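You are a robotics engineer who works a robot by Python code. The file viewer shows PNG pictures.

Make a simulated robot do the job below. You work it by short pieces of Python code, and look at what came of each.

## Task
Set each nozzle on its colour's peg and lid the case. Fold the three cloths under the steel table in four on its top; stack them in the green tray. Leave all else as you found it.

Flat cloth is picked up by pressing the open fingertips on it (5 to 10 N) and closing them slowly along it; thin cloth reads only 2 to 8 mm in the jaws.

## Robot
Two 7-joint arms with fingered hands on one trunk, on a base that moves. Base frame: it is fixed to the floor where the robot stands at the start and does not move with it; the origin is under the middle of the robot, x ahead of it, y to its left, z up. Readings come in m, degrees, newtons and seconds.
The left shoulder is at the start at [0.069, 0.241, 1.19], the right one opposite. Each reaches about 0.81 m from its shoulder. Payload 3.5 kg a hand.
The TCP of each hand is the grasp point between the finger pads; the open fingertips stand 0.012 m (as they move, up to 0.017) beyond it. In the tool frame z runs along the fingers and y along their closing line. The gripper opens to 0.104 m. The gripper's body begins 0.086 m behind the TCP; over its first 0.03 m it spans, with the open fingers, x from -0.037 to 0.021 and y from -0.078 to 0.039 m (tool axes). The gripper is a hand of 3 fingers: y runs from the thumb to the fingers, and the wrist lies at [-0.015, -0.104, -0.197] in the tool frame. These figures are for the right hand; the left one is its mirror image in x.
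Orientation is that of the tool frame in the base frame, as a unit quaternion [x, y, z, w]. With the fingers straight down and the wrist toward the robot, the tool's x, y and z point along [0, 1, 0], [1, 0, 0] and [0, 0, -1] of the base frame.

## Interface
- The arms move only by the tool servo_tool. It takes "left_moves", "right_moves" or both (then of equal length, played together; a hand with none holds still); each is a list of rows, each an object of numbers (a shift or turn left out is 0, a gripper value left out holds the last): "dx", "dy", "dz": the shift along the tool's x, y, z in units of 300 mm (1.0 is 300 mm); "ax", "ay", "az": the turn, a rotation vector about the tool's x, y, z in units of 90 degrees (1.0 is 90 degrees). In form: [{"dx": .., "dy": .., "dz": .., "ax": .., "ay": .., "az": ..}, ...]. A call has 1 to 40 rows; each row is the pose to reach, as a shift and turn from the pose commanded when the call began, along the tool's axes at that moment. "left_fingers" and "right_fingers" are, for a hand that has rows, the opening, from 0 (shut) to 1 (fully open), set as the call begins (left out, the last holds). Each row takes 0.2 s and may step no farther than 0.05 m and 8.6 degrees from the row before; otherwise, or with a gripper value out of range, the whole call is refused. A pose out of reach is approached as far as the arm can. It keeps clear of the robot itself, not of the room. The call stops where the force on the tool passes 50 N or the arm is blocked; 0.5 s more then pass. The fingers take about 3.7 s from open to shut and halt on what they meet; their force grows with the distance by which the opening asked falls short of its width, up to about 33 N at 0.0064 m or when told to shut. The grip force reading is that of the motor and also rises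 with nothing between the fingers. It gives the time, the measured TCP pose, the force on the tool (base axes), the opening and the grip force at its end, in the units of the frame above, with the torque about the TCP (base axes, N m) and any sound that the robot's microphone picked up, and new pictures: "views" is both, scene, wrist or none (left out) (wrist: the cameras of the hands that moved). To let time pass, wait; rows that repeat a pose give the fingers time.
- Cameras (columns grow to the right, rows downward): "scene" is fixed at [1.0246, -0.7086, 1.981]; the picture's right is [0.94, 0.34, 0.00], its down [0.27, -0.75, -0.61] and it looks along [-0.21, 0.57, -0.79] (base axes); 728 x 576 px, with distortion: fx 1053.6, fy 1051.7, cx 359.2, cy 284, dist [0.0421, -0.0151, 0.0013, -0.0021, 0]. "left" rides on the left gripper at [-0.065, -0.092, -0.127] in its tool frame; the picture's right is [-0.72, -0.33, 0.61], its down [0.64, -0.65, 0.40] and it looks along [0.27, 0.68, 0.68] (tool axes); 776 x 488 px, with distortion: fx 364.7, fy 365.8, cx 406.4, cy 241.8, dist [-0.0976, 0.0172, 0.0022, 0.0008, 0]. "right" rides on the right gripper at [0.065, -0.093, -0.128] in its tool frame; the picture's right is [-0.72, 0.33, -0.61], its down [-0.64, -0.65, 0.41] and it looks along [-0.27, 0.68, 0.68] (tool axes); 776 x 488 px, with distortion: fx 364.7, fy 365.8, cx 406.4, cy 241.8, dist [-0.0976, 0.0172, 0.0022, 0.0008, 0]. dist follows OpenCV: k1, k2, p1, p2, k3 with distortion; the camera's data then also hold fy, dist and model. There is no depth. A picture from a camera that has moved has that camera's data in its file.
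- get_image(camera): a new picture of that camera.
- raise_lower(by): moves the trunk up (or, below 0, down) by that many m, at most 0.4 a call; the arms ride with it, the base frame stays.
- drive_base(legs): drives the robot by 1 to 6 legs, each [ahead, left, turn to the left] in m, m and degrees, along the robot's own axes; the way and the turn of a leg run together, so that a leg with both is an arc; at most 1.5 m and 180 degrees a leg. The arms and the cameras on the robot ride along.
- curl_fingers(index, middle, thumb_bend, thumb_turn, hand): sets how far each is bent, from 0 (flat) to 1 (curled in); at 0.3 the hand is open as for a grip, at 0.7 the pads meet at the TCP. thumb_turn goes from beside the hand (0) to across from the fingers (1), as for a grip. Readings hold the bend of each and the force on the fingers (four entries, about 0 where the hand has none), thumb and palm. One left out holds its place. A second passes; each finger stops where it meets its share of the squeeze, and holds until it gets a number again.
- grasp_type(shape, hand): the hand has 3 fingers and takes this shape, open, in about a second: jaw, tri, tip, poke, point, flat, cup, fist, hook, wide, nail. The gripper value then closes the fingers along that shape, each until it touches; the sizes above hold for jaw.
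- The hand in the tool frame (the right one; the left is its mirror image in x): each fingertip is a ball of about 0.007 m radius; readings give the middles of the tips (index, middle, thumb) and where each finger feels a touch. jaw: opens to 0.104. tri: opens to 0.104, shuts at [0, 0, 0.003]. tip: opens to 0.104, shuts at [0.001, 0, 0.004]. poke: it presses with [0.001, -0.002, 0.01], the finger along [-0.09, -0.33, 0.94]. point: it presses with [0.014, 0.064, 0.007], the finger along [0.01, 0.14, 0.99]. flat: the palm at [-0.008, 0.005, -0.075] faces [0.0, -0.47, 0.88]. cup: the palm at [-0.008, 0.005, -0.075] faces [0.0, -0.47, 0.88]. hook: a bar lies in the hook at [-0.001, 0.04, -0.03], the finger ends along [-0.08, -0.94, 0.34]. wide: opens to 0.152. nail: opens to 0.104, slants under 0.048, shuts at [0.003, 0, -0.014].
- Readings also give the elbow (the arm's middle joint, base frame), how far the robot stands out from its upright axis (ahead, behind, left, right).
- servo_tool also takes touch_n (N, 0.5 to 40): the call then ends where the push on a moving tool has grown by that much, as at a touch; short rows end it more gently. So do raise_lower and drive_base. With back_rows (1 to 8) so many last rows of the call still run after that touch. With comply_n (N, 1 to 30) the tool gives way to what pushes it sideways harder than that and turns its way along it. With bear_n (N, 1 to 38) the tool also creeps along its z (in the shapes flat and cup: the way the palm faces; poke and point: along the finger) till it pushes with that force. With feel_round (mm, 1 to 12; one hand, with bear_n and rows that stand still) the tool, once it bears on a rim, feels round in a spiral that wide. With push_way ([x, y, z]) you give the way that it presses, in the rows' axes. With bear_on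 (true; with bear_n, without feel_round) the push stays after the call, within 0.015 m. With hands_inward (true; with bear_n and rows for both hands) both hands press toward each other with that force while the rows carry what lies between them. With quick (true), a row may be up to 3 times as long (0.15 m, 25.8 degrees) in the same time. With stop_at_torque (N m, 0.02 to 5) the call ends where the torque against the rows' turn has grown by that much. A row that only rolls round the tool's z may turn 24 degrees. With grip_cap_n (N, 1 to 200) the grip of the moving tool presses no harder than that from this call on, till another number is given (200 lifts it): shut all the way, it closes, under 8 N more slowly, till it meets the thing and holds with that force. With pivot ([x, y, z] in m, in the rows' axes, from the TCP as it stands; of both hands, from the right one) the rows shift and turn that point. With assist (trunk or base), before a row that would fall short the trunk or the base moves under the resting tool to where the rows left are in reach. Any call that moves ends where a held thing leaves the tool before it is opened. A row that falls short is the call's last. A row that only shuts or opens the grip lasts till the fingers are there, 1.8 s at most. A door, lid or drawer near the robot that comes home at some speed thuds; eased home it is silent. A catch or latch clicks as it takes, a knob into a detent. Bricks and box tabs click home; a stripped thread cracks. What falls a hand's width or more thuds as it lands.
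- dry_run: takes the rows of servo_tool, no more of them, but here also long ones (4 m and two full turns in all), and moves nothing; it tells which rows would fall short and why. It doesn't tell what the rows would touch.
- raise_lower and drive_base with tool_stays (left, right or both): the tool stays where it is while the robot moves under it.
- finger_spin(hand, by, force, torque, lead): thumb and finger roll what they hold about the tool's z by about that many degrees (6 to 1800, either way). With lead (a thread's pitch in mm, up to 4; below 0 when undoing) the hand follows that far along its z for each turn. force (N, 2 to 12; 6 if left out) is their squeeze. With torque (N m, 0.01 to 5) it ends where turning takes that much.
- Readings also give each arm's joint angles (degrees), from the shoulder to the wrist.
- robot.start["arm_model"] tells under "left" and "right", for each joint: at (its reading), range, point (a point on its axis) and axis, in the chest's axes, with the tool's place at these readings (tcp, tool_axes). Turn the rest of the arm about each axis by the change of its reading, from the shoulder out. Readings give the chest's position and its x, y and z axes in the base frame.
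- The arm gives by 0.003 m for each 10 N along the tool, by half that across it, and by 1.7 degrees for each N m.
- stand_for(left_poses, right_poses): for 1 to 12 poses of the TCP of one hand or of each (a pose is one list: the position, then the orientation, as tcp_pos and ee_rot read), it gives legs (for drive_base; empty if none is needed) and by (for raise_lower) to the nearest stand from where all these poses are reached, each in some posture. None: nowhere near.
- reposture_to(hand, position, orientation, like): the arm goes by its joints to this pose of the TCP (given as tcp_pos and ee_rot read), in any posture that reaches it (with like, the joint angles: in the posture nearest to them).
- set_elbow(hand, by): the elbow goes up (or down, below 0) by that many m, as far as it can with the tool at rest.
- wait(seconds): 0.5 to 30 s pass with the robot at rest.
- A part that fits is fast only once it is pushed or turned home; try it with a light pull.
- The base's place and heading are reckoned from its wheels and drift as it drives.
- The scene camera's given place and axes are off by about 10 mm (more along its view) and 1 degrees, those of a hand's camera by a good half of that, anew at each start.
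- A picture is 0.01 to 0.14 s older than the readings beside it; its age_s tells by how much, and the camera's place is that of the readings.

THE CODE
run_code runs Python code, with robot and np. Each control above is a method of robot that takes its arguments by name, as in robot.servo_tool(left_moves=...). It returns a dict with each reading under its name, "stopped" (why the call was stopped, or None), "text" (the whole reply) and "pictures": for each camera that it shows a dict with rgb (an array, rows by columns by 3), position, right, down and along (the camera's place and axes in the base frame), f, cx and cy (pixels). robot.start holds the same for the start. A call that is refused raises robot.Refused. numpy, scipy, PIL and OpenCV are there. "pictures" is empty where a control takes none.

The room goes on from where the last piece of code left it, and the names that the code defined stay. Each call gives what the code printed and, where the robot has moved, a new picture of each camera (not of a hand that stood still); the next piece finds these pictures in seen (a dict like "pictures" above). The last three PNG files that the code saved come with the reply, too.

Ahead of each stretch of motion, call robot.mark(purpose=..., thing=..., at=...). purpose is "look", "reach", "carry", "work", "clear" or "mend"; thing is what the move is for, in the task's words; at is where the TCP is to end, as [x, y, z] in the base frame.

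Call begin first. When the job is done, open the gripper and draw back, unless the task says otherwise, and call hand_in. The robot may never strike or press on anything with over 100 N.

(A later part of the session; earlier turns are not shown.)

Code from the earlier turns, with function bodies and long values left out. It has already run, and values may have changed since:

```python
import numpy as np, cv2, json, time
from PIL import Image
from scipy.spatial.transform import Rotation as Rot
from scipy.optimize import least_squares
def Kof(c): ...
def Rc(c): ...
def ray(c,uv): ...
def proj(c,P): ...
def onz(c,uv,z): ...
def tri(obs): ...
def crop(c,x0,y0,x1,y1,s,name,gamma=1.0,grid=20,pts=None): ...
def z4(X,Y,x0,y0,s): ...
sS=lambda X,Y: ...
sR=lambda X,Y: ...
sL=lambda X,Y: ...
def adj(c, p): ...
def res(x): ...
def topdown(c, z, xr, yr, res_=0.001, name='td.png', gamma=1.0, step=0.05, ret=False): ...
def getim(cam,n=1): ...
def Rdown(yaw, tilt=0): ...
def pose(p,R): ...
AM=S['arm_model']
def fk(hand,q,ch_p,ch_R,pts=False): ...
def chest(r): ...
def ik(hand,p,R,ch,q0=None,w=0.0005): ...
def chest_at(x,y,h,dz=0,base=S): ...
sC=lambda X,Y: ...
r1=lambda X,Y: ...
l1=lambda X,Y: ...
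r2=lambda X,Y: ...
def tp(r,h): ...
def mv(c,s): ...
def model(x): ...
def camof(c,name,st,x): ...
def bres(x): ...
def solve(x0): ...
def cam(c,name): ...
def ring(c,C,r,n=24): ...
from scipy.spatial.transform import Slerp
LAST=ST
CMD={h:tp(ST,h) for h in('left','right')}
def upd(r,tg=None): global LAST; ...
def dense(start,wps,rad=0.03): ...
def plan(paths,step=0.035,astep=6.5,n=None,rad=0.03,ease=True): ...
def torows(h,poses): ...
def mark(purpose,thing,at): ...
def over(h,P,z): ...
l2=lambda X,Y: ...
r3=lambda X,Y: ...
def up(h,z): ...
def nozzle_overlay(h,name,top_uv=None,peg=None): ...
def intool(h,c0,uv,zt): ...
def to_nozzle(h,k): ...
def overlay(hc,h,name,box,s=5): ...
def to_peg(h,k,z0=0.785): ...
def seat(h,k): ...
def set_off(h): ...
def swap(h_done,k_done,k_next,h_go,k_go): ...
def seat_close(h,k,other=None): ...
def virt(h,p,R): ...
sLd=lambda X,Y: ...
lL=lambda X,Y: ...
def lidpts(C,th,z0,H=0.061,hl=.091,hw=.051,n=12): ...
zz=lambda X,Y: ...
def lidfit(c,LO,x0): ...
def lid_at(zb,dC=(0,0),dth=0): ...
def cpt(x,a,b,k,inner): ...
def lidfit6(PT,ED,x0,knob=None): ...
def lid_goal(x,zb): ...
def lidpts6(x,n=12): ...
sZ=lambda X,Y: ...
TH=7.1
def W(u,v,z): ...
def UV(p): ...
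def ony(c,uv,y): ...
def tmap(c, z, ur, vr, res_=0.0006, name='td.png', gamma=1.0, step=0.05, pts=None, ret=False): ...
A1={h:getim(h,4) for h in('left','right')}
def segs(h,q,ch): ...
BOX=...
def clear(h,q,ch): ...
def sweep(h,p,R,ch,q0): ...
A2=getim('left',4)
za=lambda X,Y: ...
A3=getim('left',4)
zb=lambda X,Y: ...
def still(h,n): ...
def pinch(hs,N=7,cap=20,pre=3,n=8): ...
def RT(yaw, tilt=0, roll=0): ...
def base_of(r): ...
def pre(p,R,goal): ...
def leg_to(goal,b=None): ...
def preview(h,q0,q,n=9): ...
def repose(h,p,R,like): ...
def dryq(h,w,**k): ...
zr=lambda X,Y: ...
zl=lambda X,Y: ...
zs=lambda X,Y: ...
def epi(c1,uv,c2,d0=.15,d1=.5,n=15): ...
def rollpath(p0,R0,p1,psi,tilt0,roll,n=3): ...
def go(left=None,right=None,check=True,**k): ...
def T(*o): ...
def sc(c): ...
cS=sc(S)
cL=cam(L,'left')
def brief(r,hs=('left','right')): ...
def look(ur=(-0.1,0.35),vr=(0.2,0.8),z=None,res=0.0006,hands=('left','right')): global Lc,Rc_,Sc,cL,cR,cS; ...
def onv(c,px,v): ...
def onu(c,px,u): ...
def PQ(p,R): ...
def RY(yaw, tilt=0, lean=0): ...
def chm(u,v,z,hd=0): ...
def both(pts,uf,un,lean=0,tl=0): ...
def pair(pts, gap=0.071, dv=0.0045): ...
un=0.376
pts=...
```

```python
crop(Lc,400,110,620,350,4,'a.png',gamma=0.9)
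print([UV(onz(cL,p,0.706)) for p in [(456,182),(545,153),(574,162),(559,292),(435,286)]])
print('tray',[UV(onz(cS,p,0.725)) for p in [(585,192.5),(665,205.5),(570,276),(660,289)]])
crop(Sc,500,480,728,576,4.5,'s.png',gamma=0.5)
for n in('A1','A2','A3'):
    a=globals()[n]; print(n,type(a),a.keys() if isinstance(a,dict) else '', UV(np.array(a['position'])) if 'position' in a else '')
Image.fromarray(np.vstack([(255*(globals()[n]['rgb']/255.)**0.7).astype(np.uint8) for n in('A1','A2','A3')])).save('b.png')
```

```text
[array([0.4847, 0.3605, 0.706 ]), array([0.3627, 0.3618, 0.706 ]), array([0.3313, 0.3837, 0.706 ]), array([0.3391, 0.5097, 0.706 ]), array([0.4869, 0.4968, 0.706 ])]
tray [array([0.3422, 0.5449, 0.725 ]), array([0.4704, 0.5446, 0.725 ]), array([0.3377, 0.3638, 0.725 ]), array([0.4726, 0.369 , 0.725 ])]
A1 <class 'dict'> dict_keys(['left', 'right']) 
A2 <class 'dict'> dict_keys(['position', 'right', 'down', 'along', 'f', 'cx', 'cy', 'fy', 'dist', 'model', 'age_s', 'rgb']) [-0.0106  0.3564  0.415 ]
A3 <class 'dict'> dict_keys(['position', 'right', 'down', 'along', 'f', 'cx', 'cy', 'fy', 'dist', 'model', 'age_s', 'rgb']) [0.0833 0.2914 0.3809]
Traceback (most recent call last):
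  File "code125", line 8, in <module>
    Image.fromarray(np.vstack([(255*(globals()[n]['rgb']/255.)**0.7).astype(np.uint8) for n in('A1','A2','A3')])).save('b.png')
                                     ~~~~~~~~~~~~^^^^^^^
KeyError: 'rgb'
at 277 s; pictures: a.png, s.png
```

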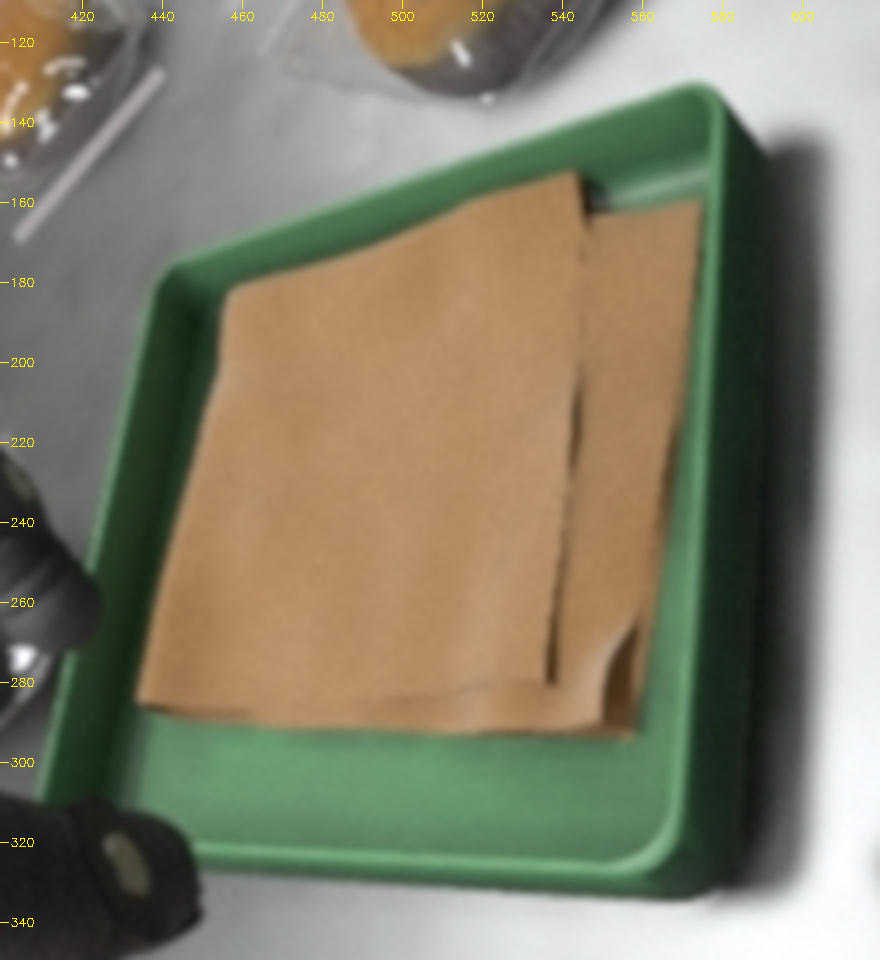

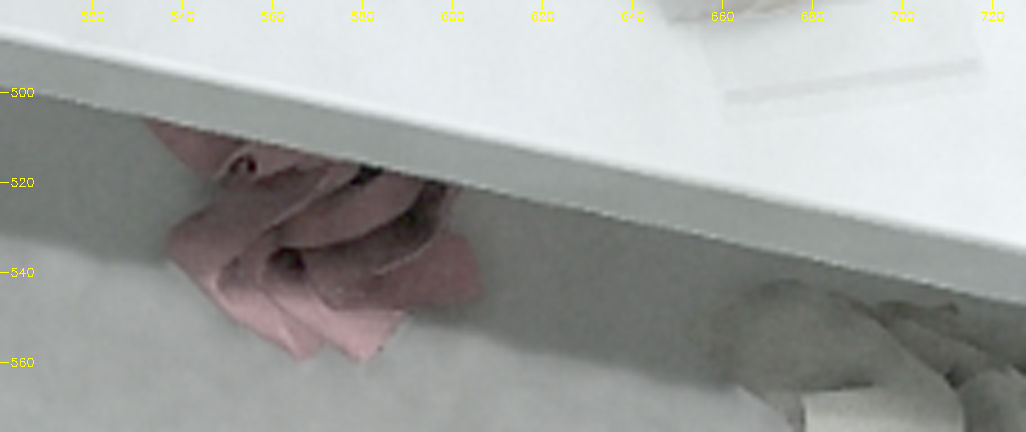

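```python
Image.fromarray(np.vstack([(255*(x['rgb']/255.)**0.7).astype(np.uint8) for x in(A1['left'],A2,A3)])).save('b.png')
Image.fromarray((255*(A1['right']['rgb']/255.)**0.7).astype(np.uint8)).save('a.png')
tmap(cS,0.23,(0.25,0.80),(0.0,0.4),0.0006,'td.png',gamma=0.55)
```

```text
at 277 s; pictures: b.png, a.png, td.png
```

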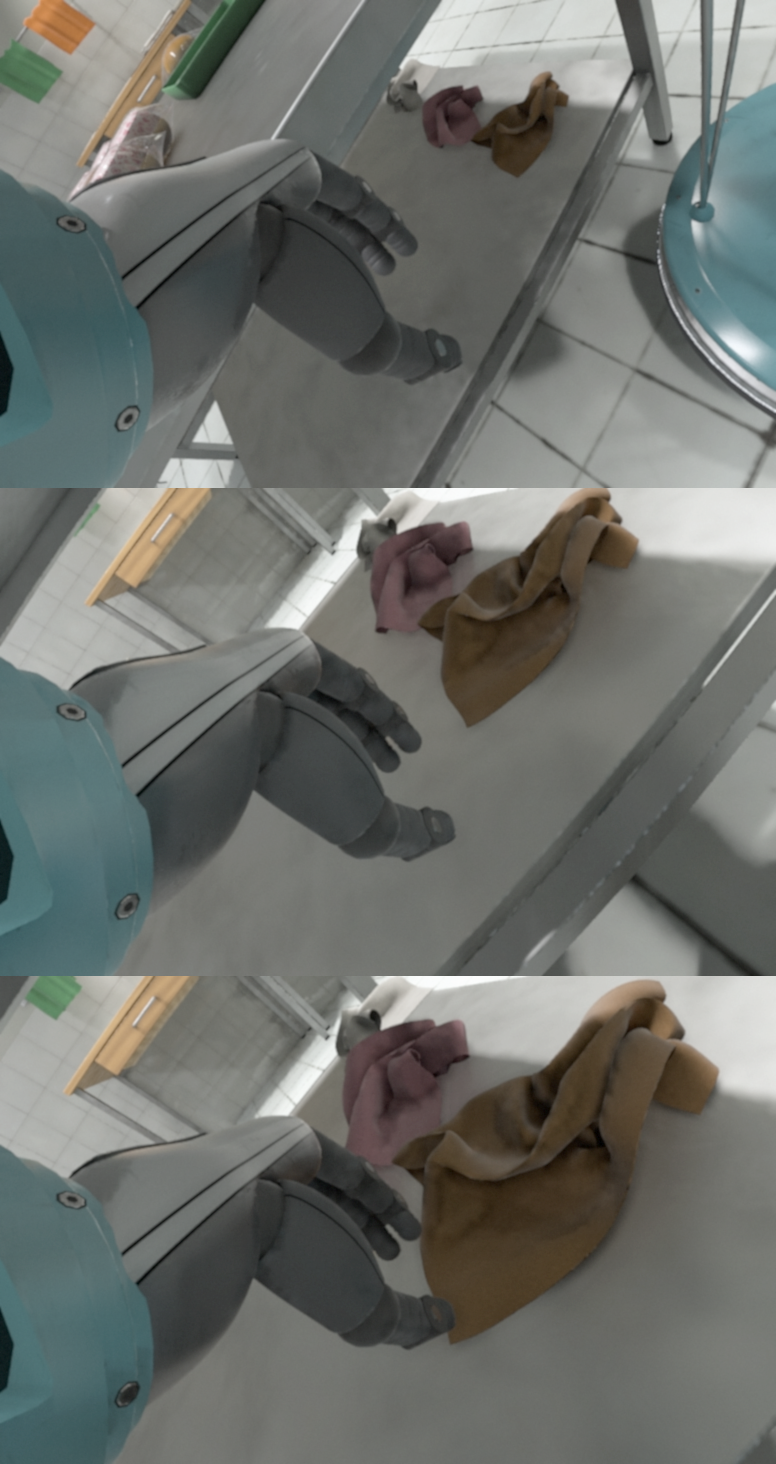

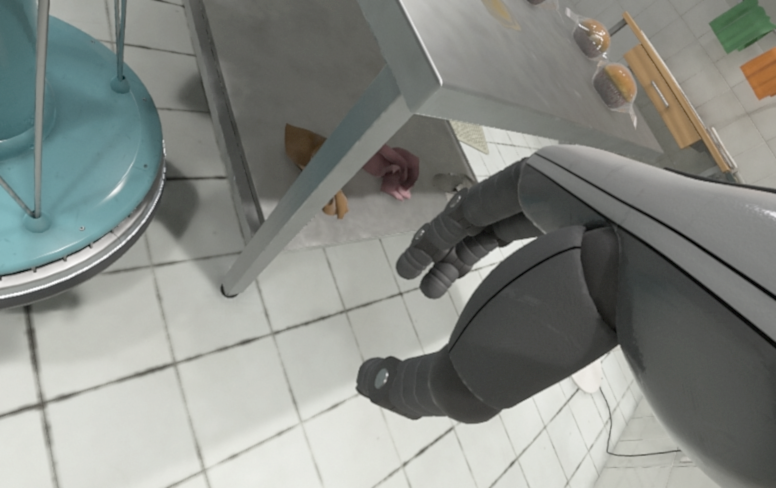

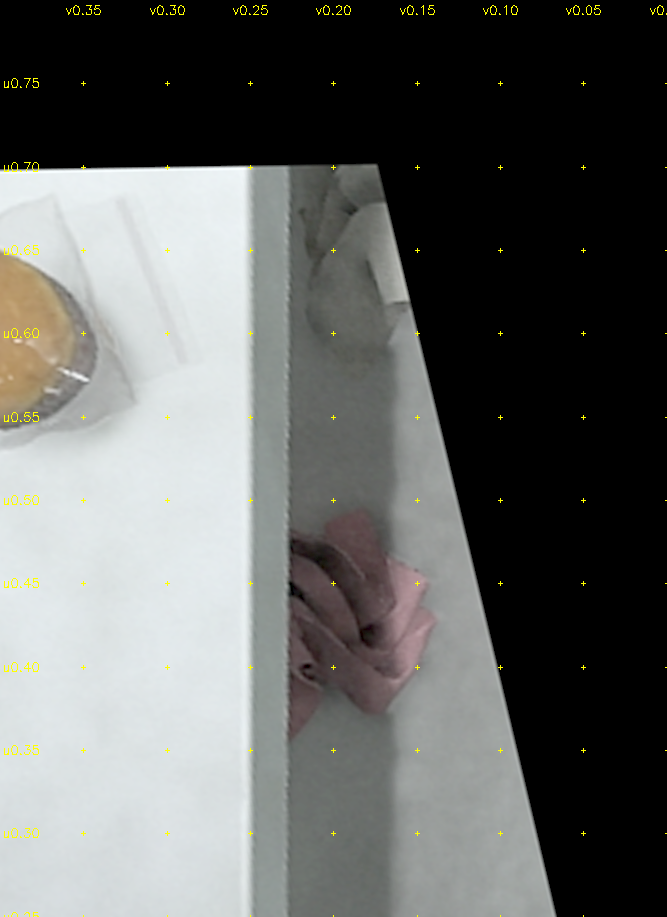

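```python
print(BOX)
def RS(yaw,tilt=0,roll=0): return RT(90+yaw,0,0)@Rdown(0,0).T@Rot.from_euler('x',roll,degrees=True).as_matrix()@Rdown(0,tilt)
print(np.round(RS(0,0),2))
QL=[-10,20,-20,60,0,-10,20]
for bu in (0.42,0.47,0.52):
  for bv in (-0.29,-0.33):
    ch=chm(bu,bv,0.908,90);out=[]
    for h,pts in(('left',[(0.42,0.15),(0.42,0.25)]),('right',[(0.61,0.11),(0.66,0.18)])):
        for p in pts:
            q,e,ea=ik(h,W(*p,0.237),RS(0,7),ch,QL); out.append((h[0],round(float(e),3),int(q[3]),clear(h,q,ch)))
    print(bu,bv,out)
```

```text
[((0, 0, 0.665), (0.8, 1.8, 0.697)), ((0.03, 0.05, 0.625), (0.77, 1.7, 0.67)), ((0.025, 0.05, 0), (0.07, 0.095, 0.67)), ((0.73, 0.05, 0), (0.78, 0.095, 0.67))]
[[-0.99 -0.12  0.  ]
 [-0.12  0.99  0.  ]
 [ 0.    0.   -1.  ]]
0.42 -0.29 [('l', 0.0, 53, (0.066, 'upper0')), ('l', 0.0, 29, (-0.019, 'elbow0')), ('r', 0.0, 77, (0.067, 'wrist3')), ('r', 0.0, 71, (-0.003, 'wrist3'))]
0.42 -0.33 [('l', 0.0, 47, (0.073, 'elbow0')), ('l', 0.007, 11, (-0.049, 'elbow0')), ('r', 0.0, 74, (0.067, 'wrist3')), ('r', 0.0, 66, (-0.003, 'wrist3'))]
0.47 -0.29 [('l', 0.0, 62, (0.086, 'upper0')), ('l', 0.0, 45, (0.016, 'upper0')), ('r', 0.0, 75, (0.067, 'wrist3')), ('r', 0.0, 71, (-0.003, 'wrist3'))]
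0.47 -0.33 [('l', 0.0, 57, (0.105, 'elbow0')), ('l', 0.0, 30, (-0.007, 'elbow0')), ('r', 0.0, 72, (0.067, 'wrist3')), ('r', 0.0, 65, (-0.003, 'wrist3'))]
0.52 -0.29 [('l', 0.0, 69, (0.103, 'upper0')), ('l', 0.0, 53, (0.029, 'elbow0')), ('r', 0.0, 71, (0.067, 'wrist3')), ('r', 0.0, 68, (-0.003, 'wrist3'))]
0.52 -0.33 [('l', 0.0, 64, (0.116, 'fore0')), ('l', 0.0, 42, (0.028, 'elbow0')), ('r', 0.0, 67, (0.067, 'wrist3')), ('r', 0.0, 63, (-0.003, 'wrist3'))]
at 277 s; pictures: none, as the robot has not moved
```

```python
def legs_for(goals):
    b=base_of(LAST); out=[]
    for (u,v,hd) in goals:
        g=W(u,v,0); G=[g[0],g[1],TH+hd]; out.append(leg_to(G,b)); b=G
    return out
def bs(r=None):
    b=(r or LAST)['robot x, y, heading']; p=UV(np.array([b[0],b[1],0])); return round(float(p[0]),3),round(float(p[1]),3),round(b[2]-TH,1)
print(LAST['stands out'])
lg=legs_for([(-0.35,0.25,0),(-0.30,-0.40,0)]);print(lg)
mark('reach','pink cloth and grey cloth',W(0.28,-0.26,0.867))
r=robot.drive_base(legs=lg);upd(r);brief(r);print(bs(),r['stands out'])
Lc=getim('left',2);Rc_=getim('right',2);Image.fromarray(np.vstack([Lc['rgb'],Rc_['rgb']])).save('lr.png')
```

```text
[0.63, 0.24, 0.52, 0.52]
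[[-0.0990055853920341, -0.1703452557690644, -0.30000000000001137], [0.049999999999999926, -0.6499999999999999, 0.0]]
t 286.4 stopped: stopped in leg 2: the robot was blocked (the scanner: something stands in the base's way); the commanded pose is now the measured one
  left uv [ 0.2789 -0.2557  0.8669] F [-0.2, 0.0, 0.4] gap 0.0258 grip 0.1 q [ 83.  46. -57. 112.  67. -68.   6.]
  right uv [ 0.1853 -0.4849  0.8698] F [0.0, 0.4, -0.4] gap 0.027 grip 0.1 q [ 96.  49. -75. 133.  59. -67.  34.]
(-0.308, -0.385, -0.4) [0.63, 0.24, 0.52, 0.52]
at 286 s; pictures: scene, right, left, lr.png
```

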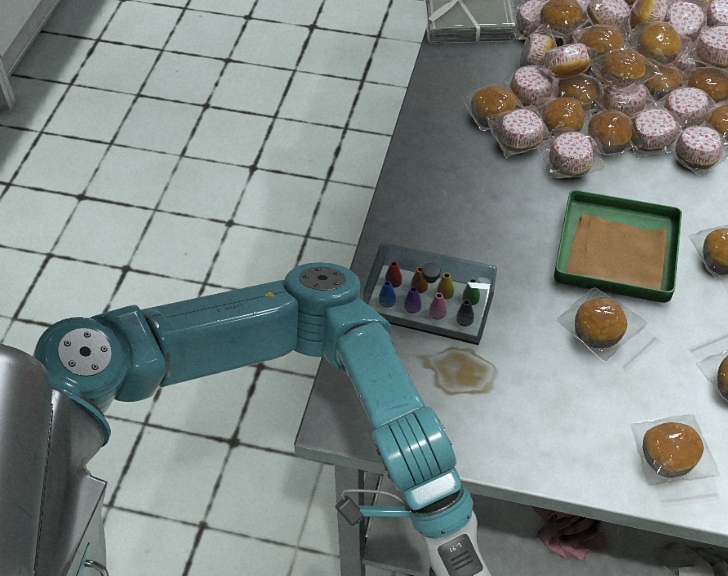

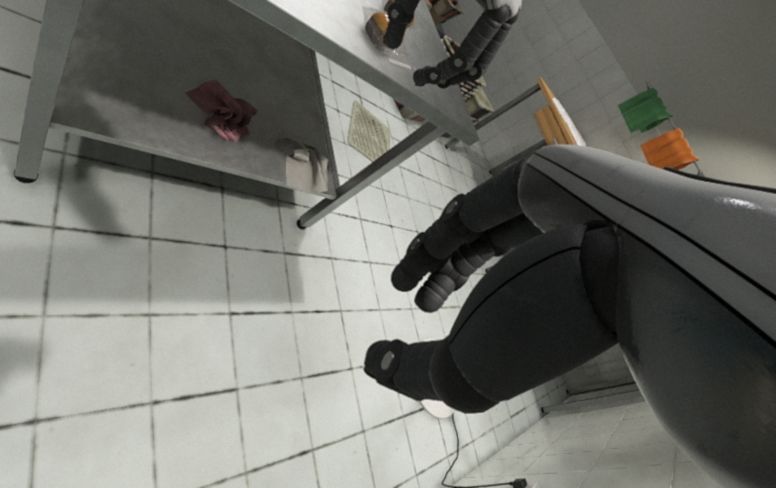

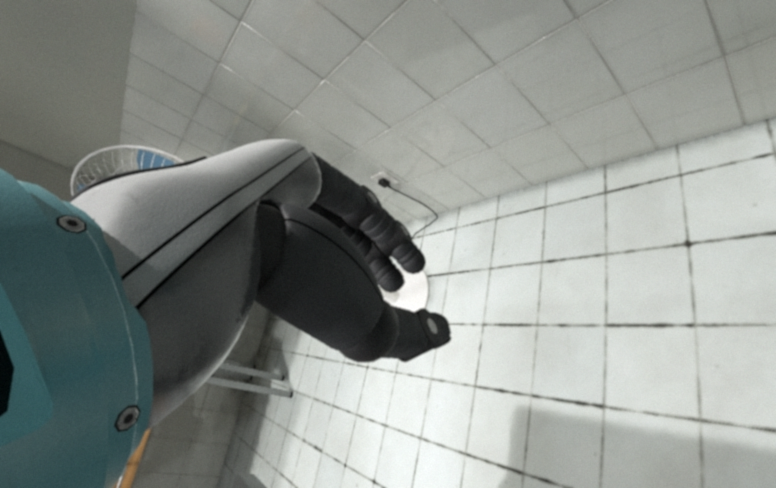

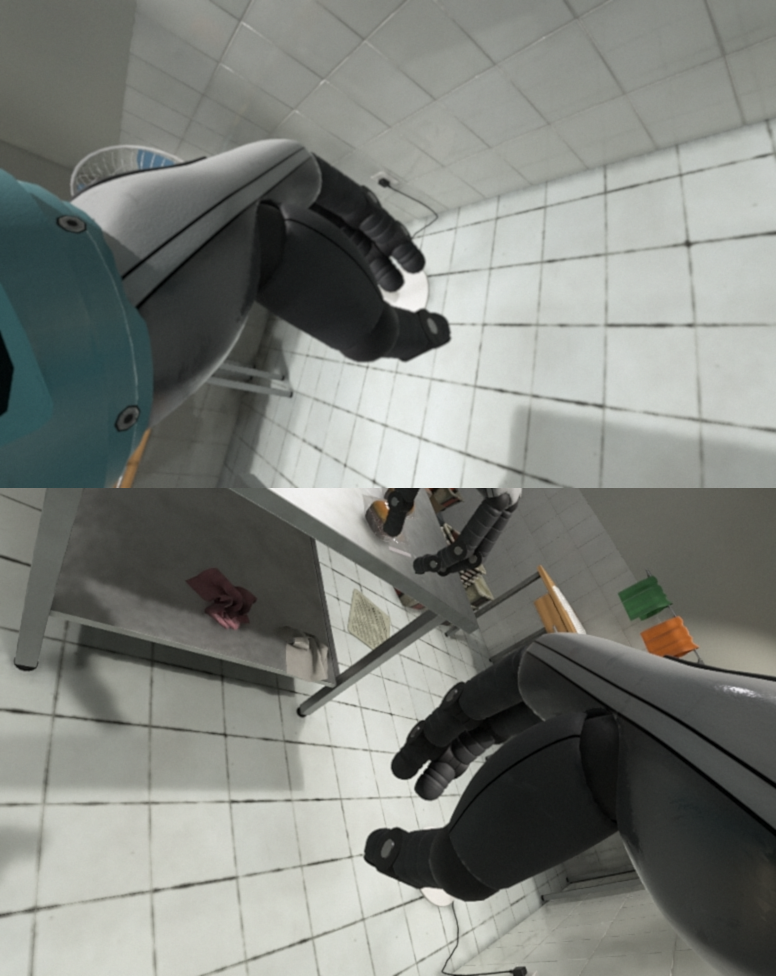

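```python
Rc_=getim('right',8);cR=cam(Rc_,'right');cL=cam(Lc,'left');B1=cR
print('floor thing',[UV(onz(cR,p,0.0)) for p in [(354,101),(390,130),(375,160),(348,140)]])
print('wall',[UV(onz(cL,p,0.0)) for p in [(770,120),(600,168),(460,208)]])
print('legs',UV(onz(cR,(27,178),0.0)),UV(onz(cR,(302,226),0.0)))
crop(Rc_,170,60,400,210,4.5,'a.png',gamma=0.6)
tmap(cR,0.235,(0.3,0.78),(0.0,0.4),0.0005,'td.png',gamma=0.6)
```

```text
floor thing [array([1.2591, 0.8783, 0.    ]), array([1.5231, 0.7973, 0.    ]), array([1.3191, 0.5176, 0.    ]), array([1.1489, 0.575 , 0.    ])]
wall [array([ 0.1111, -0.949 ,  0.    ]), array([ 0.5326, -0.9468,  0.    ]), array([ 1.1141, -0.9464,  0.    ])]
legs [0.0639 0.0588 0.    ] [0.8107 0.0603 0.    ]
at 286 s; pictures: a.png, td.png
```

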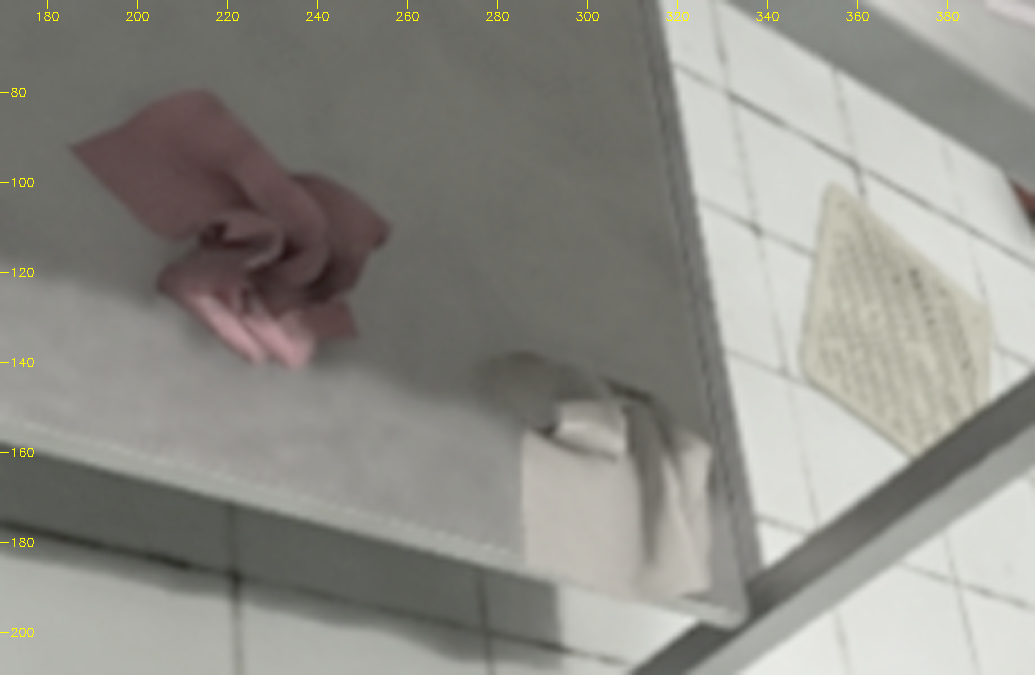

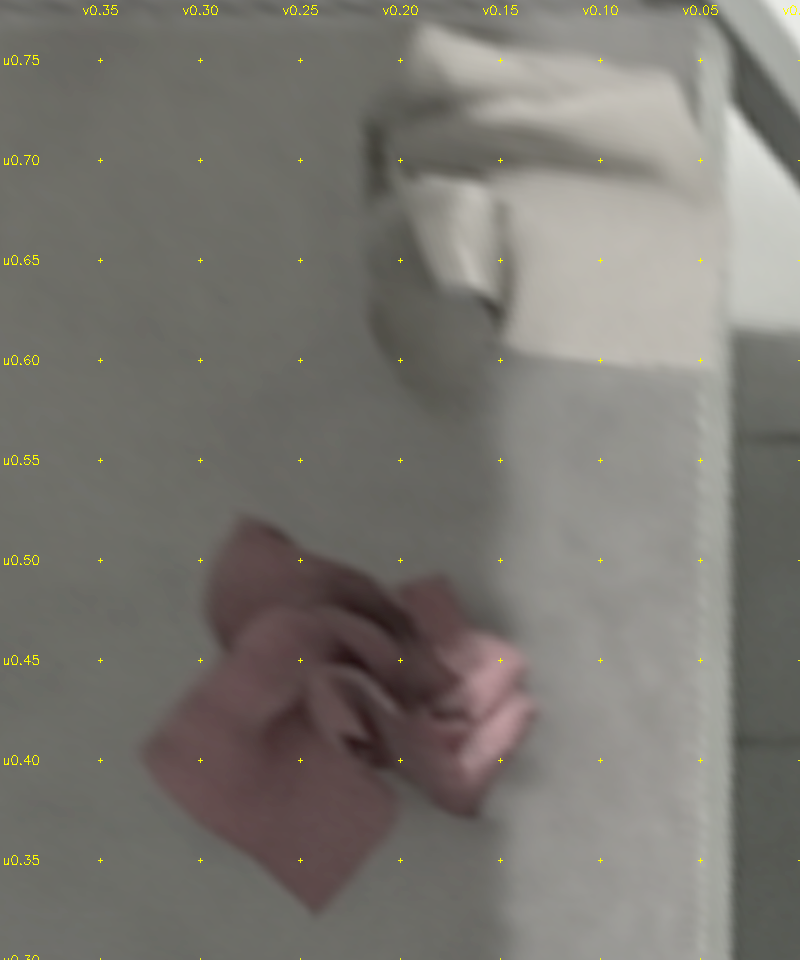

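```python
def RB(ahead,left,z,b=None):
    b=base_of(LAST) if b is None else b; c,s=np.cos(np.radians(b[2])),np.sin(np.radians(b[2]))
    return np.array([b[0]+c*ahead-s*left,b[1]+s*ahead+c*left,z])
def RBr(yaw,tilt=0,roll=0): return RT(base_of(LAST)[2]-TH+yaw,tilt,roll)
def sim(h,w,ch=None,every=2,**k):
    ch=chest(LAST) if ch is None else ch; q=np.array(LAST[h+'_joint angles'],float)
    pl=plan({h:w},**k)[h]
    for i,(p,R) in enumerate(pl):
        q,e,ea=ik(h,p,R,ch,q,w=0.002)
        if i%every==0 or i==len(pl)-1:
            J=fk(h,q,*ch,True)[2]; print(h[0],i,np.round(q).astype(int),'elbow',UV(J[3]).round(2),round(float(e),3),clear(h,q,ch))
wl=[(RB(0.50,0.12,0.70),RBr(-20,5)),(RB(0.44,0.14,0.52),RBr(0,3))]
wr=[(RB(0.50,-0.10,0.70),RBr(20,5)),(RB(0.44,-0.11,0.52),RBr(0,3))]
sim('left',wl);sim('right',wr)
print(dryq('left',wl),dryq('right',wr))
```

```text
l 0 [ 80  47 -57 114  63 -67  11] elbow [0.03 0.05 0.95] 0.0 (0.195, 'elbow0')
l 2 [ 71  47 -59 122  47 -68  29] elbow [0.01 0.05 0.92] 0.0 (0.162, 'elbow0')
l 4 [ 60  46 -61 126  30 -70  44] elbow [-0.01  0.05  0.88] 0.0 (0.126, 'elbow0')
l 6 [ 50  44 -64 125  15 -72  56] elbow [-0.04  0.04  0.85] 0.0 (0.097, 'elbow0')
l 8 [ 41  42 -66 120   2 -70  64] elbow [-0.07  0.03  0.82] 0.0 (0.083, 'elbow0')
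l 10 [ 34  38 -68 112  -8 -67  73] elbow [-0.09  0.02  0.8 ] 0.0 (0.077, 'fore0')
l 12 [ 31  36 -68 106 -13 -65  78] elbow [-0.11  0.01  0.79] 0.0 (0.076, 'fore0')
r 0 [ 94  49 -76 133  55 -67  38] elbow [ 0.03 -0.84  1.  ] 0.0 (0.496, 'hand0')
r 2 [ 83  47 -80 132  37 -69  52] elbow [ 0.02 -0.83  0.95] 0.0 (0.472, 'hand0')
r 4 [ 73  43 -83 127  23 -71  64] elbow [ 0.01 -0.82  0.91] 0.0 (0.457, 'cam0')
r 6 [ 64  40 -86 122  10 -72  74] elbow [-0.   -0.81  0.87] 0.0 (0.43, 'cam0')
r 8 [ 55  37 -88 114  -1 -73  83] elbow [-0.03 -0.79  0.84] 0.0 (0.413, 'cam0')
r 10 [ 49  33 -89 106  -8 -72  91] elbow [-0.04 -0.77  0.81] 0.0 (0.404, 'cam0')
r 11 [ 48  32 -89 104  -9 -72  92] elbow [-0.05 -0.77  0.81] 0.0 (0.403, 'cam0')
('every row is in reach', 13) ('every row is in reach', 12)
at 286 s; pictures: scene
```

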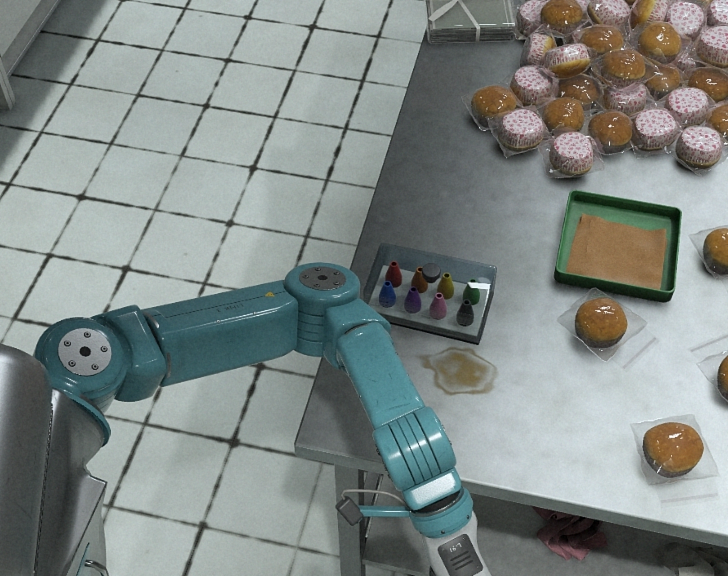

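```python
mark('reach','pink cloth and grey cloth',RB(0.44,0.14,0.52))
r=go(left=wl,right=wr,lf=0.42,rf=0.42,step=0.04)
print(UV(np.array(r['left_elbow'])),UV(np.array(r['right_elbow'])),r['stands out'])
def arcs(goals,n=8,b0=None):
    b=np.array(base_of(LAST) if b0 is None else b0,float);out=[]
    for lg in legs_for(goals):
        for i in range(n):
            th=np.radians(b[2]+lg[2]/n/2); b=b+[(np.cos(th)*lg[0]-np.sin(th)*lg[1])/n,(np.sin(th)*lg[0]+np.cos(th)*lg[1])/n,lg[2]/n]
            p=UV(np.array([b[0],b[1],0])); out.append((p[0],p[1],b[2]-TH))
    return out
def sweep(goals,cz,qs=None):
    qs=qs or {h:np.array(LAST[h+'_joint angles'],float) for h in('left','right')}
    for (u,v,hd) in arcs(goals)[1::2]:
        ch=chm(u,v,cz,hd); print(round(u,2),round(v,2),round(hd),[clear(h,qs[h],ch) for h in qs],'wall',round(min(UV(fk(h,qs[h],*ch,True)[2][3])[1] for h in qs)-0.06+0.947,2))
b=bs();ch=chm(b[0],b[1],0.908,b[2]);qs={}
for h in('left','right'):
    qs[h]=ik(h,CMD[h][0]-[0,0,0.137],CMD[h][1],ch,LAST[h+'_joint angles'],w=0.002)[0];print(np.round(qs[h]),UV(fk(h,qs[h],*ch,True)[2][3]),clear(h,qs[h],ch))
sweep([(-0.12,-0.56,25),(0.50,-0.54,90),(0.50,-0.29,90)],0.908,qs)
```

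```text
t 289.7 stopped: None
  left uv [ 0.1325 -0.2487  0.52  ] F [0.5, -0.1, 0.3] gap 0.0422 grip 0.2 q [ 32.  36. -69. 107. -13. -65.  78.]
  right uv [ 0.1317 -0.4985  0.5201] F [-0.1, -0.2, 0.3] gap 0.0433 grip 0.0 q [ 48.  32. -90. 104.  -9. -72.  93.]
[-0.104   0.0064  0.792 ] [-0.0452 -0.7678  0.809 ] [0.5, 0.24, 0.47, 0.44]
[ 33.  38. -67. 114. -22. -69.  79.] [-0.0882  0.0166  0.6449] (0.028, 'elbow0')
[ 50.  35. -89. 112. -17. -78.  93.] [-0.0241 -0.7776  0.6556] (0.431, 'cam0')
-0.27 -0.44 6 [(0.036, 'elbow0'), (0.444, 'cam0')] wall 0.09
-0.22 -0.48 12 [(0.047, 'elbow0'), (0.452, 'cam0')] wall 0.08
-0.17 -0.52 19 [(0.061, 'elbow0'), (0.455, 'cam0')] wall 0.08
-0.12 -0.56 25 [(0.079, 'elbow0'), (0.454, 'cam0')] wall 0.09
0.03 -0.62 41 [(0.13, 'elbow0'), (0.43, 'hand0')] wall 0.16
0.19 -0.64 58 [(0.182, 'elbow0'), (0.356, 'hand0')] wall 0.28
0.35 -0.61 74 [(0.214, 'wrist0'), (0.271, 'hand0')] wall 0.44
0.5 -0.54 90 [(0.175, 'wrist0'), (0.158, 'hand3')] wall 0.56
0.5 -0.48 90 [(0.119, 'wrist0'), (0.111, 'hand3')] wall 0.63
0.5 -0.42 90 [(0.069, 'wrist0'), (0.07, 'wrist0')] wall 0.69
0.5 -0.35 90 [(0.034, 'wrist1'), (0.023, 'fore0')] wall 0.75
0.5 -0.29 90 [(-0.005, 'wrist1'), (-0.012, 'fore3')] wall 0.81
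at 290 s; pictures: scene, right, left
```

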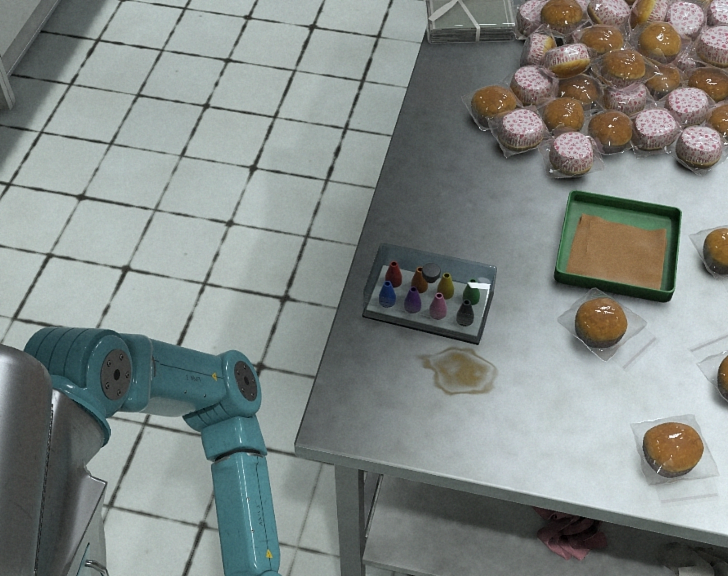

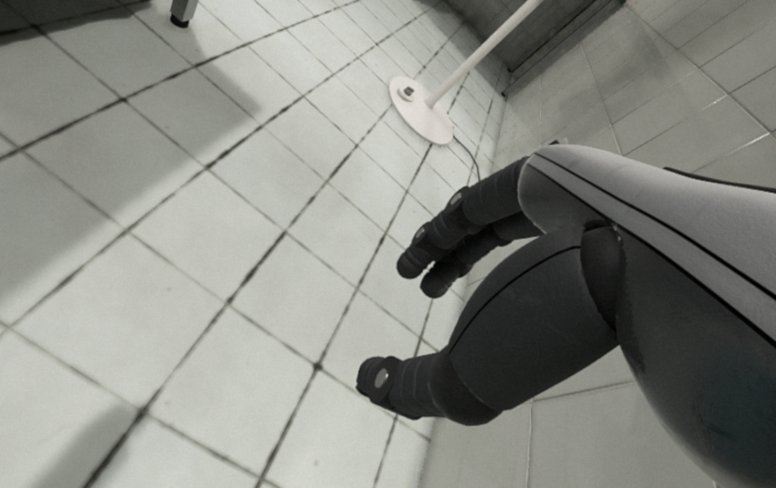

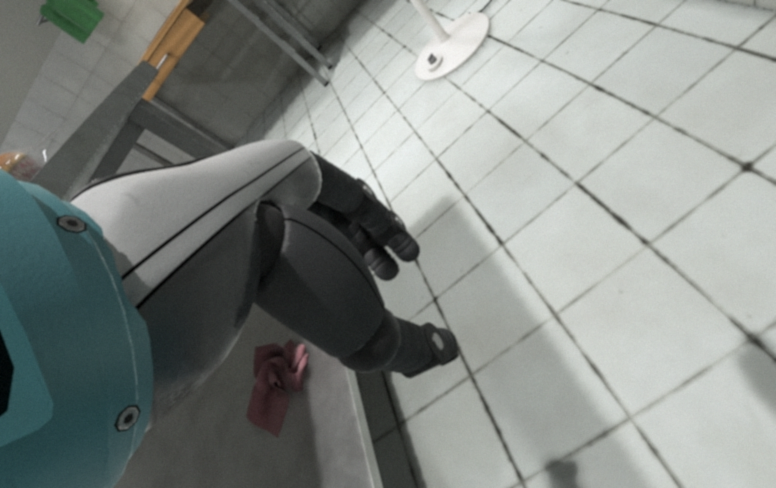

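```python
def ik_el(h,p,R,ch,q0,ez):
    m=AM[h]; lo,hi=np.array(m['range']).T
    def f(q):
        P,RR,J=fk(h,q,*ch,True); return np.r_[(P-p)*10,Rot.from_matrix(RR@R.T).as_rotvec(),3*(J[3][2]-ez)]
    s=least_squares(f,np.clip(q0,lo+1.1,hi-1.1),bounds=(lo+1,hi-1),x_scale=50); return s.x,np.linalg.norm(s.fun)
ch=chest(LAST);QT={}
for h in('left','right'):
    q=np.array(LAST[h+'_joint angles'],float);e0=LAST[h+'_elbow'][2]
    for d in(-0.02,-0.03,-0.04,-0.05,-0.06,-0.07):
        q,e=ik_el(h,*CMD[h],ch,q,e0+d);J=fk(h,q,*ch,True)[2];print(h,d,np.round(q),round(e,3),(UV(J[3])-[b[0],b[1],0]).round(3));QT[h,d]=q.copy()
```

```text
left -0.02 [ 21.  31. -54. 107. -15. -63.  66.] 0.0 [0.163 0.372 0.772]
left -0.03 [ 15.  27. -46. 107. -16. -61.  59.] 0.0 [0.14  0.355 0.762]
left -0.04 [  9.  21. -37. 107. -17. -58.  49.] 0.0 [0.112 0.328 0.752]
left -0.05 [  1.   6. -21. 107. -18. -53.  28.] 0.005 [0.069 0.259 0.744]
left -0.06 [  1.   6. -21. 107. -18. -53.  28.] 0.034 [0.07  0.259 0.743]
left -0.07 [  1.   6. -21. 106. -18. -53.  28.] 0.064 [0.071 0.259 0.743]
right -0.02 [ 38.  31. -78. 104. -12. -70.  83.] 0.0 [ 0.227 -0.379  0.789]
right -0.03 [ 33.  30. -71. 104. -14. -69.  78.] 0.0 [ 0.208 -0.373  0.779]
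right -0.04 [ 28.  28. -64. 104. -16. -68.  72.] 0.0 [ 0.186 -0.364  0.769]
right -0.05 [ 22.  25. -56. 104. -18. -66.  66.] 0.0 [ 0.162 -0.351  0.759]
right -0.06 [ 15.  20. -47. 104. -20. -63.  57.] 0.0 [ 0.133 -0.329  0.749]
right -0.07 [  5.   7. -30. 104. -23. -56.  38.] 0.004 [ 0.084 -0.268  0.74 ]
at 290 s; pictures: none, as the robot has not moved
```

```python
def cont(h,q,poses,ch,n=6):
    P,R=fk(h,q,*ch); worst=(9,'');e=0
    for p,RR in poses:
        sl=Slerp([0,1],Rot.from_matrix([R,RR]))
        for t in np.linspace(0,1,n+1)[1:]:
            q,e,ea=ik(h,P+(p-P)*t,sl(t).as_matrix(),ch,q,w=0.002); worst=min(worst,clear(h,q,ch))
        P,R=p,RR
    return q,worst,round(float(e),3)
BOX[3]=((0.76,0.04,0),(0.82,0.09,0.67))
b=bs();chl=chm(b[0],b[1],0.908,b[2])
for dl,dr in((-0.04,-0.06),(-0.05,-0.07)):
  q1={h:ik(h,CMD[h][0]-[0,0,0.137],CMD[h][1],chl,QT[h,d],w=0.002)[0] for h,d in(('left',dl),('right',dr))}
  for bu,bv in((0.47,-0.29),(0.52,-0.29),(0.52,-0.26),(0.56,-0.27)):
    ch=chm(bu,bv,0.908,90);print(dl,bu,bv)
    for h,tg,yw,tl in(('left',(0.345,0.245),0,3),('left',(0.345,0.245),0,12),('right',(0.62,0.075),-20,0)):
        q,w0,e=cont(h,q1[h],[(W(tg[0],min(tg[1],0.13),0.33),RS(yw,tl))],ch)
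        c0=clear(h,q,ch)
        q,w,e=cont(h,q,[(W(*tg,0.28),RS(yw,tl)),(W(*tg,0.237),RS(yw,tl))],ch)
        print('   ',h,tl,c0,w,e,np.round(q).astype(int))
```

```text
-0.04 0.47 -0.29
    left 3 (0.051, 'wrist1') (0.026, 'upper0') 0.0 [ 32   5 -35  58 -35 -29  63]
    left 12 (0.081, 'wrist1') (0.039, 'upper0') 0.0 [ 28   3 -32  55 -66 -24  89]
    right 0 (0.067, 'wrist1') (0.074, 'wrist1') 0.0 [  9  12 -42  79 -50 -50  93]
-0.04 0.52 -0.29
    left 3 (0.051, 'wrist1') (0.032, 'upper0') 0.0 [ 30  11 -33  62 -28 -27  58]
    left 12 (0.081, 'wrist1') (0.05, 'upper0') 0.0 [ 25   7 -25  59 -62 -17  82]
    right 0 (0.067, 'wrist1') (0.074, 'wrist1') 0.0 [ 12   6 -45  74 -53 -54  95]
-0.04 0.52 -0.26
    left 3 (0.051, 'wrist1') (0.023, 'upper0') 0.0 [ 25  13 -33  67 -31 -28  61]
    left 12 (0.081, 'wrist1') (0.038, 'upper0') 0.0 [ 21   8 -26  64 -64 -19  85]
    right 0 (0.067, 'wrist1') (0.074, 'wrist1') 0.0 [  8   7 -47  76 -56 -54  99]
-0.04 0.56 -0.27
    left 3 (0.051, 'wrist1') (0.028, 'upper0') 0.0 [ 26  17 -32  66 -24 -25  58]
    left 12 (0.081, 'wrist1') (0.048, 'upper0') 0.0 [ 20  10 -19  63 -59 -13  77]
    right 0 (0.067, 'wrist1') (0.074, 'wrist1') 0.0 [ 12   1 -49  70 -57 -57 100]
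-0.05 0.47 -0.29
    left 3 (0.051, 'wrist1') (0.041, 'upper0') 0.0 [ 27  -5 -15  58 -35 -23  41]
    left 12 (0.081, 'wrist1') (0.047, 'elbow0') 0.0 [ 25 -18  12  55 -66  -1  45]
    right 0 (0.067, 'wrist1') (0.074, 'wrist1') 0.0 [  1  -3 -19  79 -59 -35  78]
-0.05 0.52 -0.29
    left 3 (0.051, 'wrist1') (0.046, 'upper0') 0.0 [ 26   2 -16  62 -23 -22  35]
    left 12 (0.081, 'wrist1') (0.059, 'upper0') 0.0 [ 23  -6  -1  59 -44  -6  39]
    right 0 (0.067, 'wrist1') (0.074, 'wrist1') 0.0 [  3  -6 -24  74 -66 -40  84]
-0.05 0.52 -0.26
    left 3 (0.051, 'wrist1') (0.037, 'upper0') 0.0 [ 20   3 -15  67 -25 -22  36]
    left 12 (0.081, 'wrist1') (0.048, 'upper0') 0.0 [ 17  -6  -1  64 -45  -5  40]
    right 0 (0.067, 'wrist1') (0.074, 'wrist1') 0.0 [ -1  -6 -25  76 -70 -40  88]
-0.05 0.56 -0.27
    left 3 (0.051, 'wrist1') (0.042, 'upper0') 0.0 [ 22   9 -16  66 -16 -21  33]
    left 12 (0.081, 'wrist1') (0.053, 'upper0') 0.0 [ 19   1  -5  63 -34  -6  37]
    right 0 (0.067, 'wrist1') (0.074, 'wrist1') 0.0 [  4  -9 -30  70 -72 -44  92]
at 290 s; pictures: none, as the robot has not moved
```

```python
mark('reach','pink cloth and grey cloth',W(0.38,0.0,0.383))
r=robot.set_elbow(hand='left',by=-0.045);upd(r)
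r=robot.set_elbow(hand='right',by=-0.062);upd(r);brief(r)
r=robot.raise_lower(by=-0.137);upd(r);brief(r);print(r['chest position'],r['stands out'],UV(np.array(r['left_elbow'])),UV(np.array(r['right_elbow'])))
G=[(-0.10,-0.52,22),(0.52,-0.45,90)]
sweep(G,r['chest position'][2])
```

```text
t 292.6 stopped: None
  left uv [ 0.1327 -0.2487  0.5201] F [-0.3, -0.5, 0.6] gap 0.0422 grip 0.1 q [ 10.  22. -38. 106. -17. -59.  50.]
  right uv [ 0.1314 -0.4982  0.5208] F [-0.1, -0.1, 0.0] gap 0.0433 grip 0.2 q [ 16.  20. -48. 104. -20. -64.  58.]
t 294.9 stopped: None
  left uv [ 0.133  -0.2483  0.3834] F [-0.2, 0.1, 0.1] gap 0.0422 grip 0.1 q [ -0.   5. -20. 115. -22. -49.  28.]
  right uv [ 0.1316 -0.4978  0.384 ] F [0.1, -0.4, -0.1] gap 0.0433 grip 0.1 q [  2.   3. -26. 112. -29. -52.  33.]
[0.5871, -0.4621, 0.9091] [0.5, 0.24, 0.32, 0.31] [-0.238  -0.1311  0.622 ] [-0.2328 -0.6316  0.617 ]
-0.26 -0.43 5 [(0.186, 'fore0'), (0.434, 'cam0')] wall 0.23
-0.21 -0.46 11 [(0.196, 'fore0'), (0.436, 'cam0')] wall 0.2
-0.16 -0.49 16 [(0.207, 'upper0'), (0.435, 'cam0')] wall 0.18
-0.1 -0.52 22 [(0.208, 'wrist0'), (0.428, 'cam0')] wall 0.17
0.06 -0.57 39 [(0.204, 'wrist0'), (0.392, 'cam0')] wall 0.17
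0.22 -0.58 56 [(0.182, 'wrist0'), (0.31, 'hand0')] wall 0.23
0.38 -0.54 73 [(0.144, 'wrist0'), (0.209, 'hand3')] wall 0.35
0.52 -0.45 90 [(0.097, 'wrist0'), (0.096, 'wrist0')] wall 0.5
at 295 s; pictures: scene, right, left
```

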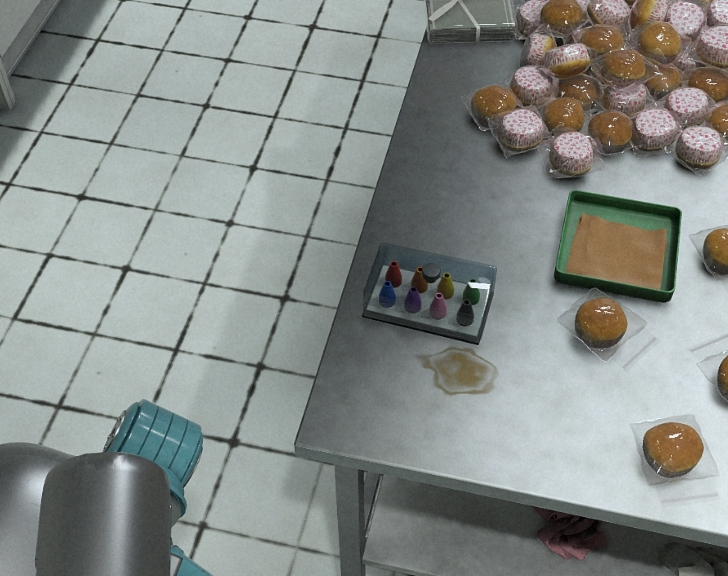

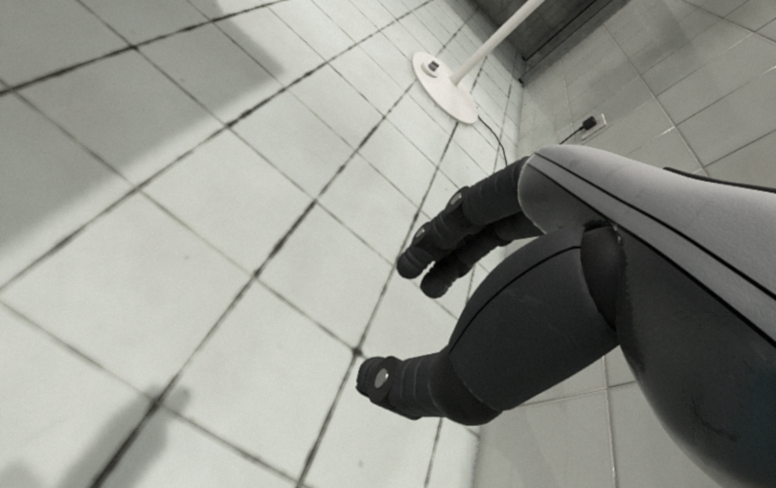

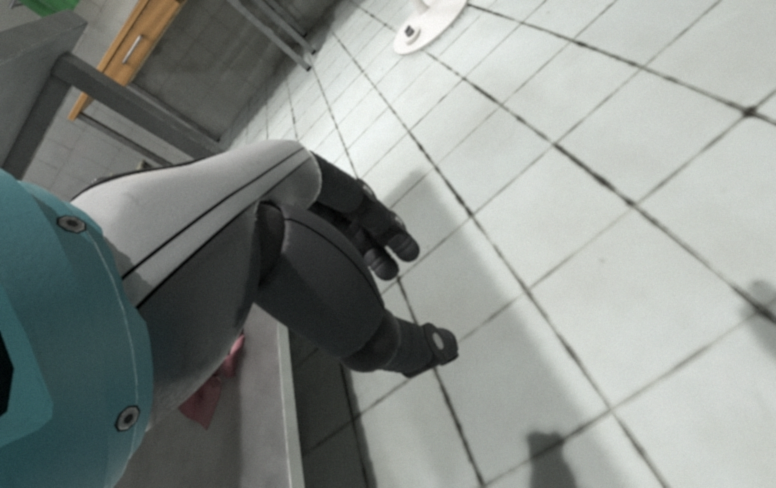

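```python
G=[(-0.08,-0.48,24),(0.52,-0.44,90)]
r=robot.drive_base(legs=legs_for(G));upd(r);brief(r);print(bs())
def look2(n=4,z=0.232,ur=(0.25,0.8),vr=(0.0,0.4),gamma=0.7):
    global Lc,Rc_,cL,cR
    Lc=getim('left',n);cL=cam(Lc,'left');Rc_=getim('right',n);cR=cam(Rc_,'right')
    Image.fromarray((255*(np.vstack([Lc['rgb'],Rc_['rgb']])/255.)**gamma).astype(np.uint8)).save('lr.png')
    tmap(cL,z,ur,vr,0.0006,'tl.png',gamma=gamma);tmap(cR,z,ur,vr,0.0006,'tr.png',gamma=gamma)
look2()
```

```text
t 297.1 stopped: stopped in leg 1: the robot was blocked (the scanner: something stands in the base's way); the commanded pose is now the measured one
  left uv [ 0.1384 -0.2463  0.3831] F [0.1, -0.1, 0.1] gap 0.0422 grip 0.1 q [ -0.   5. -20. 115. -22. -49.  28.]
  right uv [ 0.1408 -0.4954  0.3837] F [0.1, -1.0, -0.3] gap 0.0433 grip 0.1 q [  2.   3. -26. 112. -29. -52.  33.]
(-0.299, -0.394, 0.1)
at 297 s; pictures: scene, right, left, lr.png, tl.png, tr.png
```

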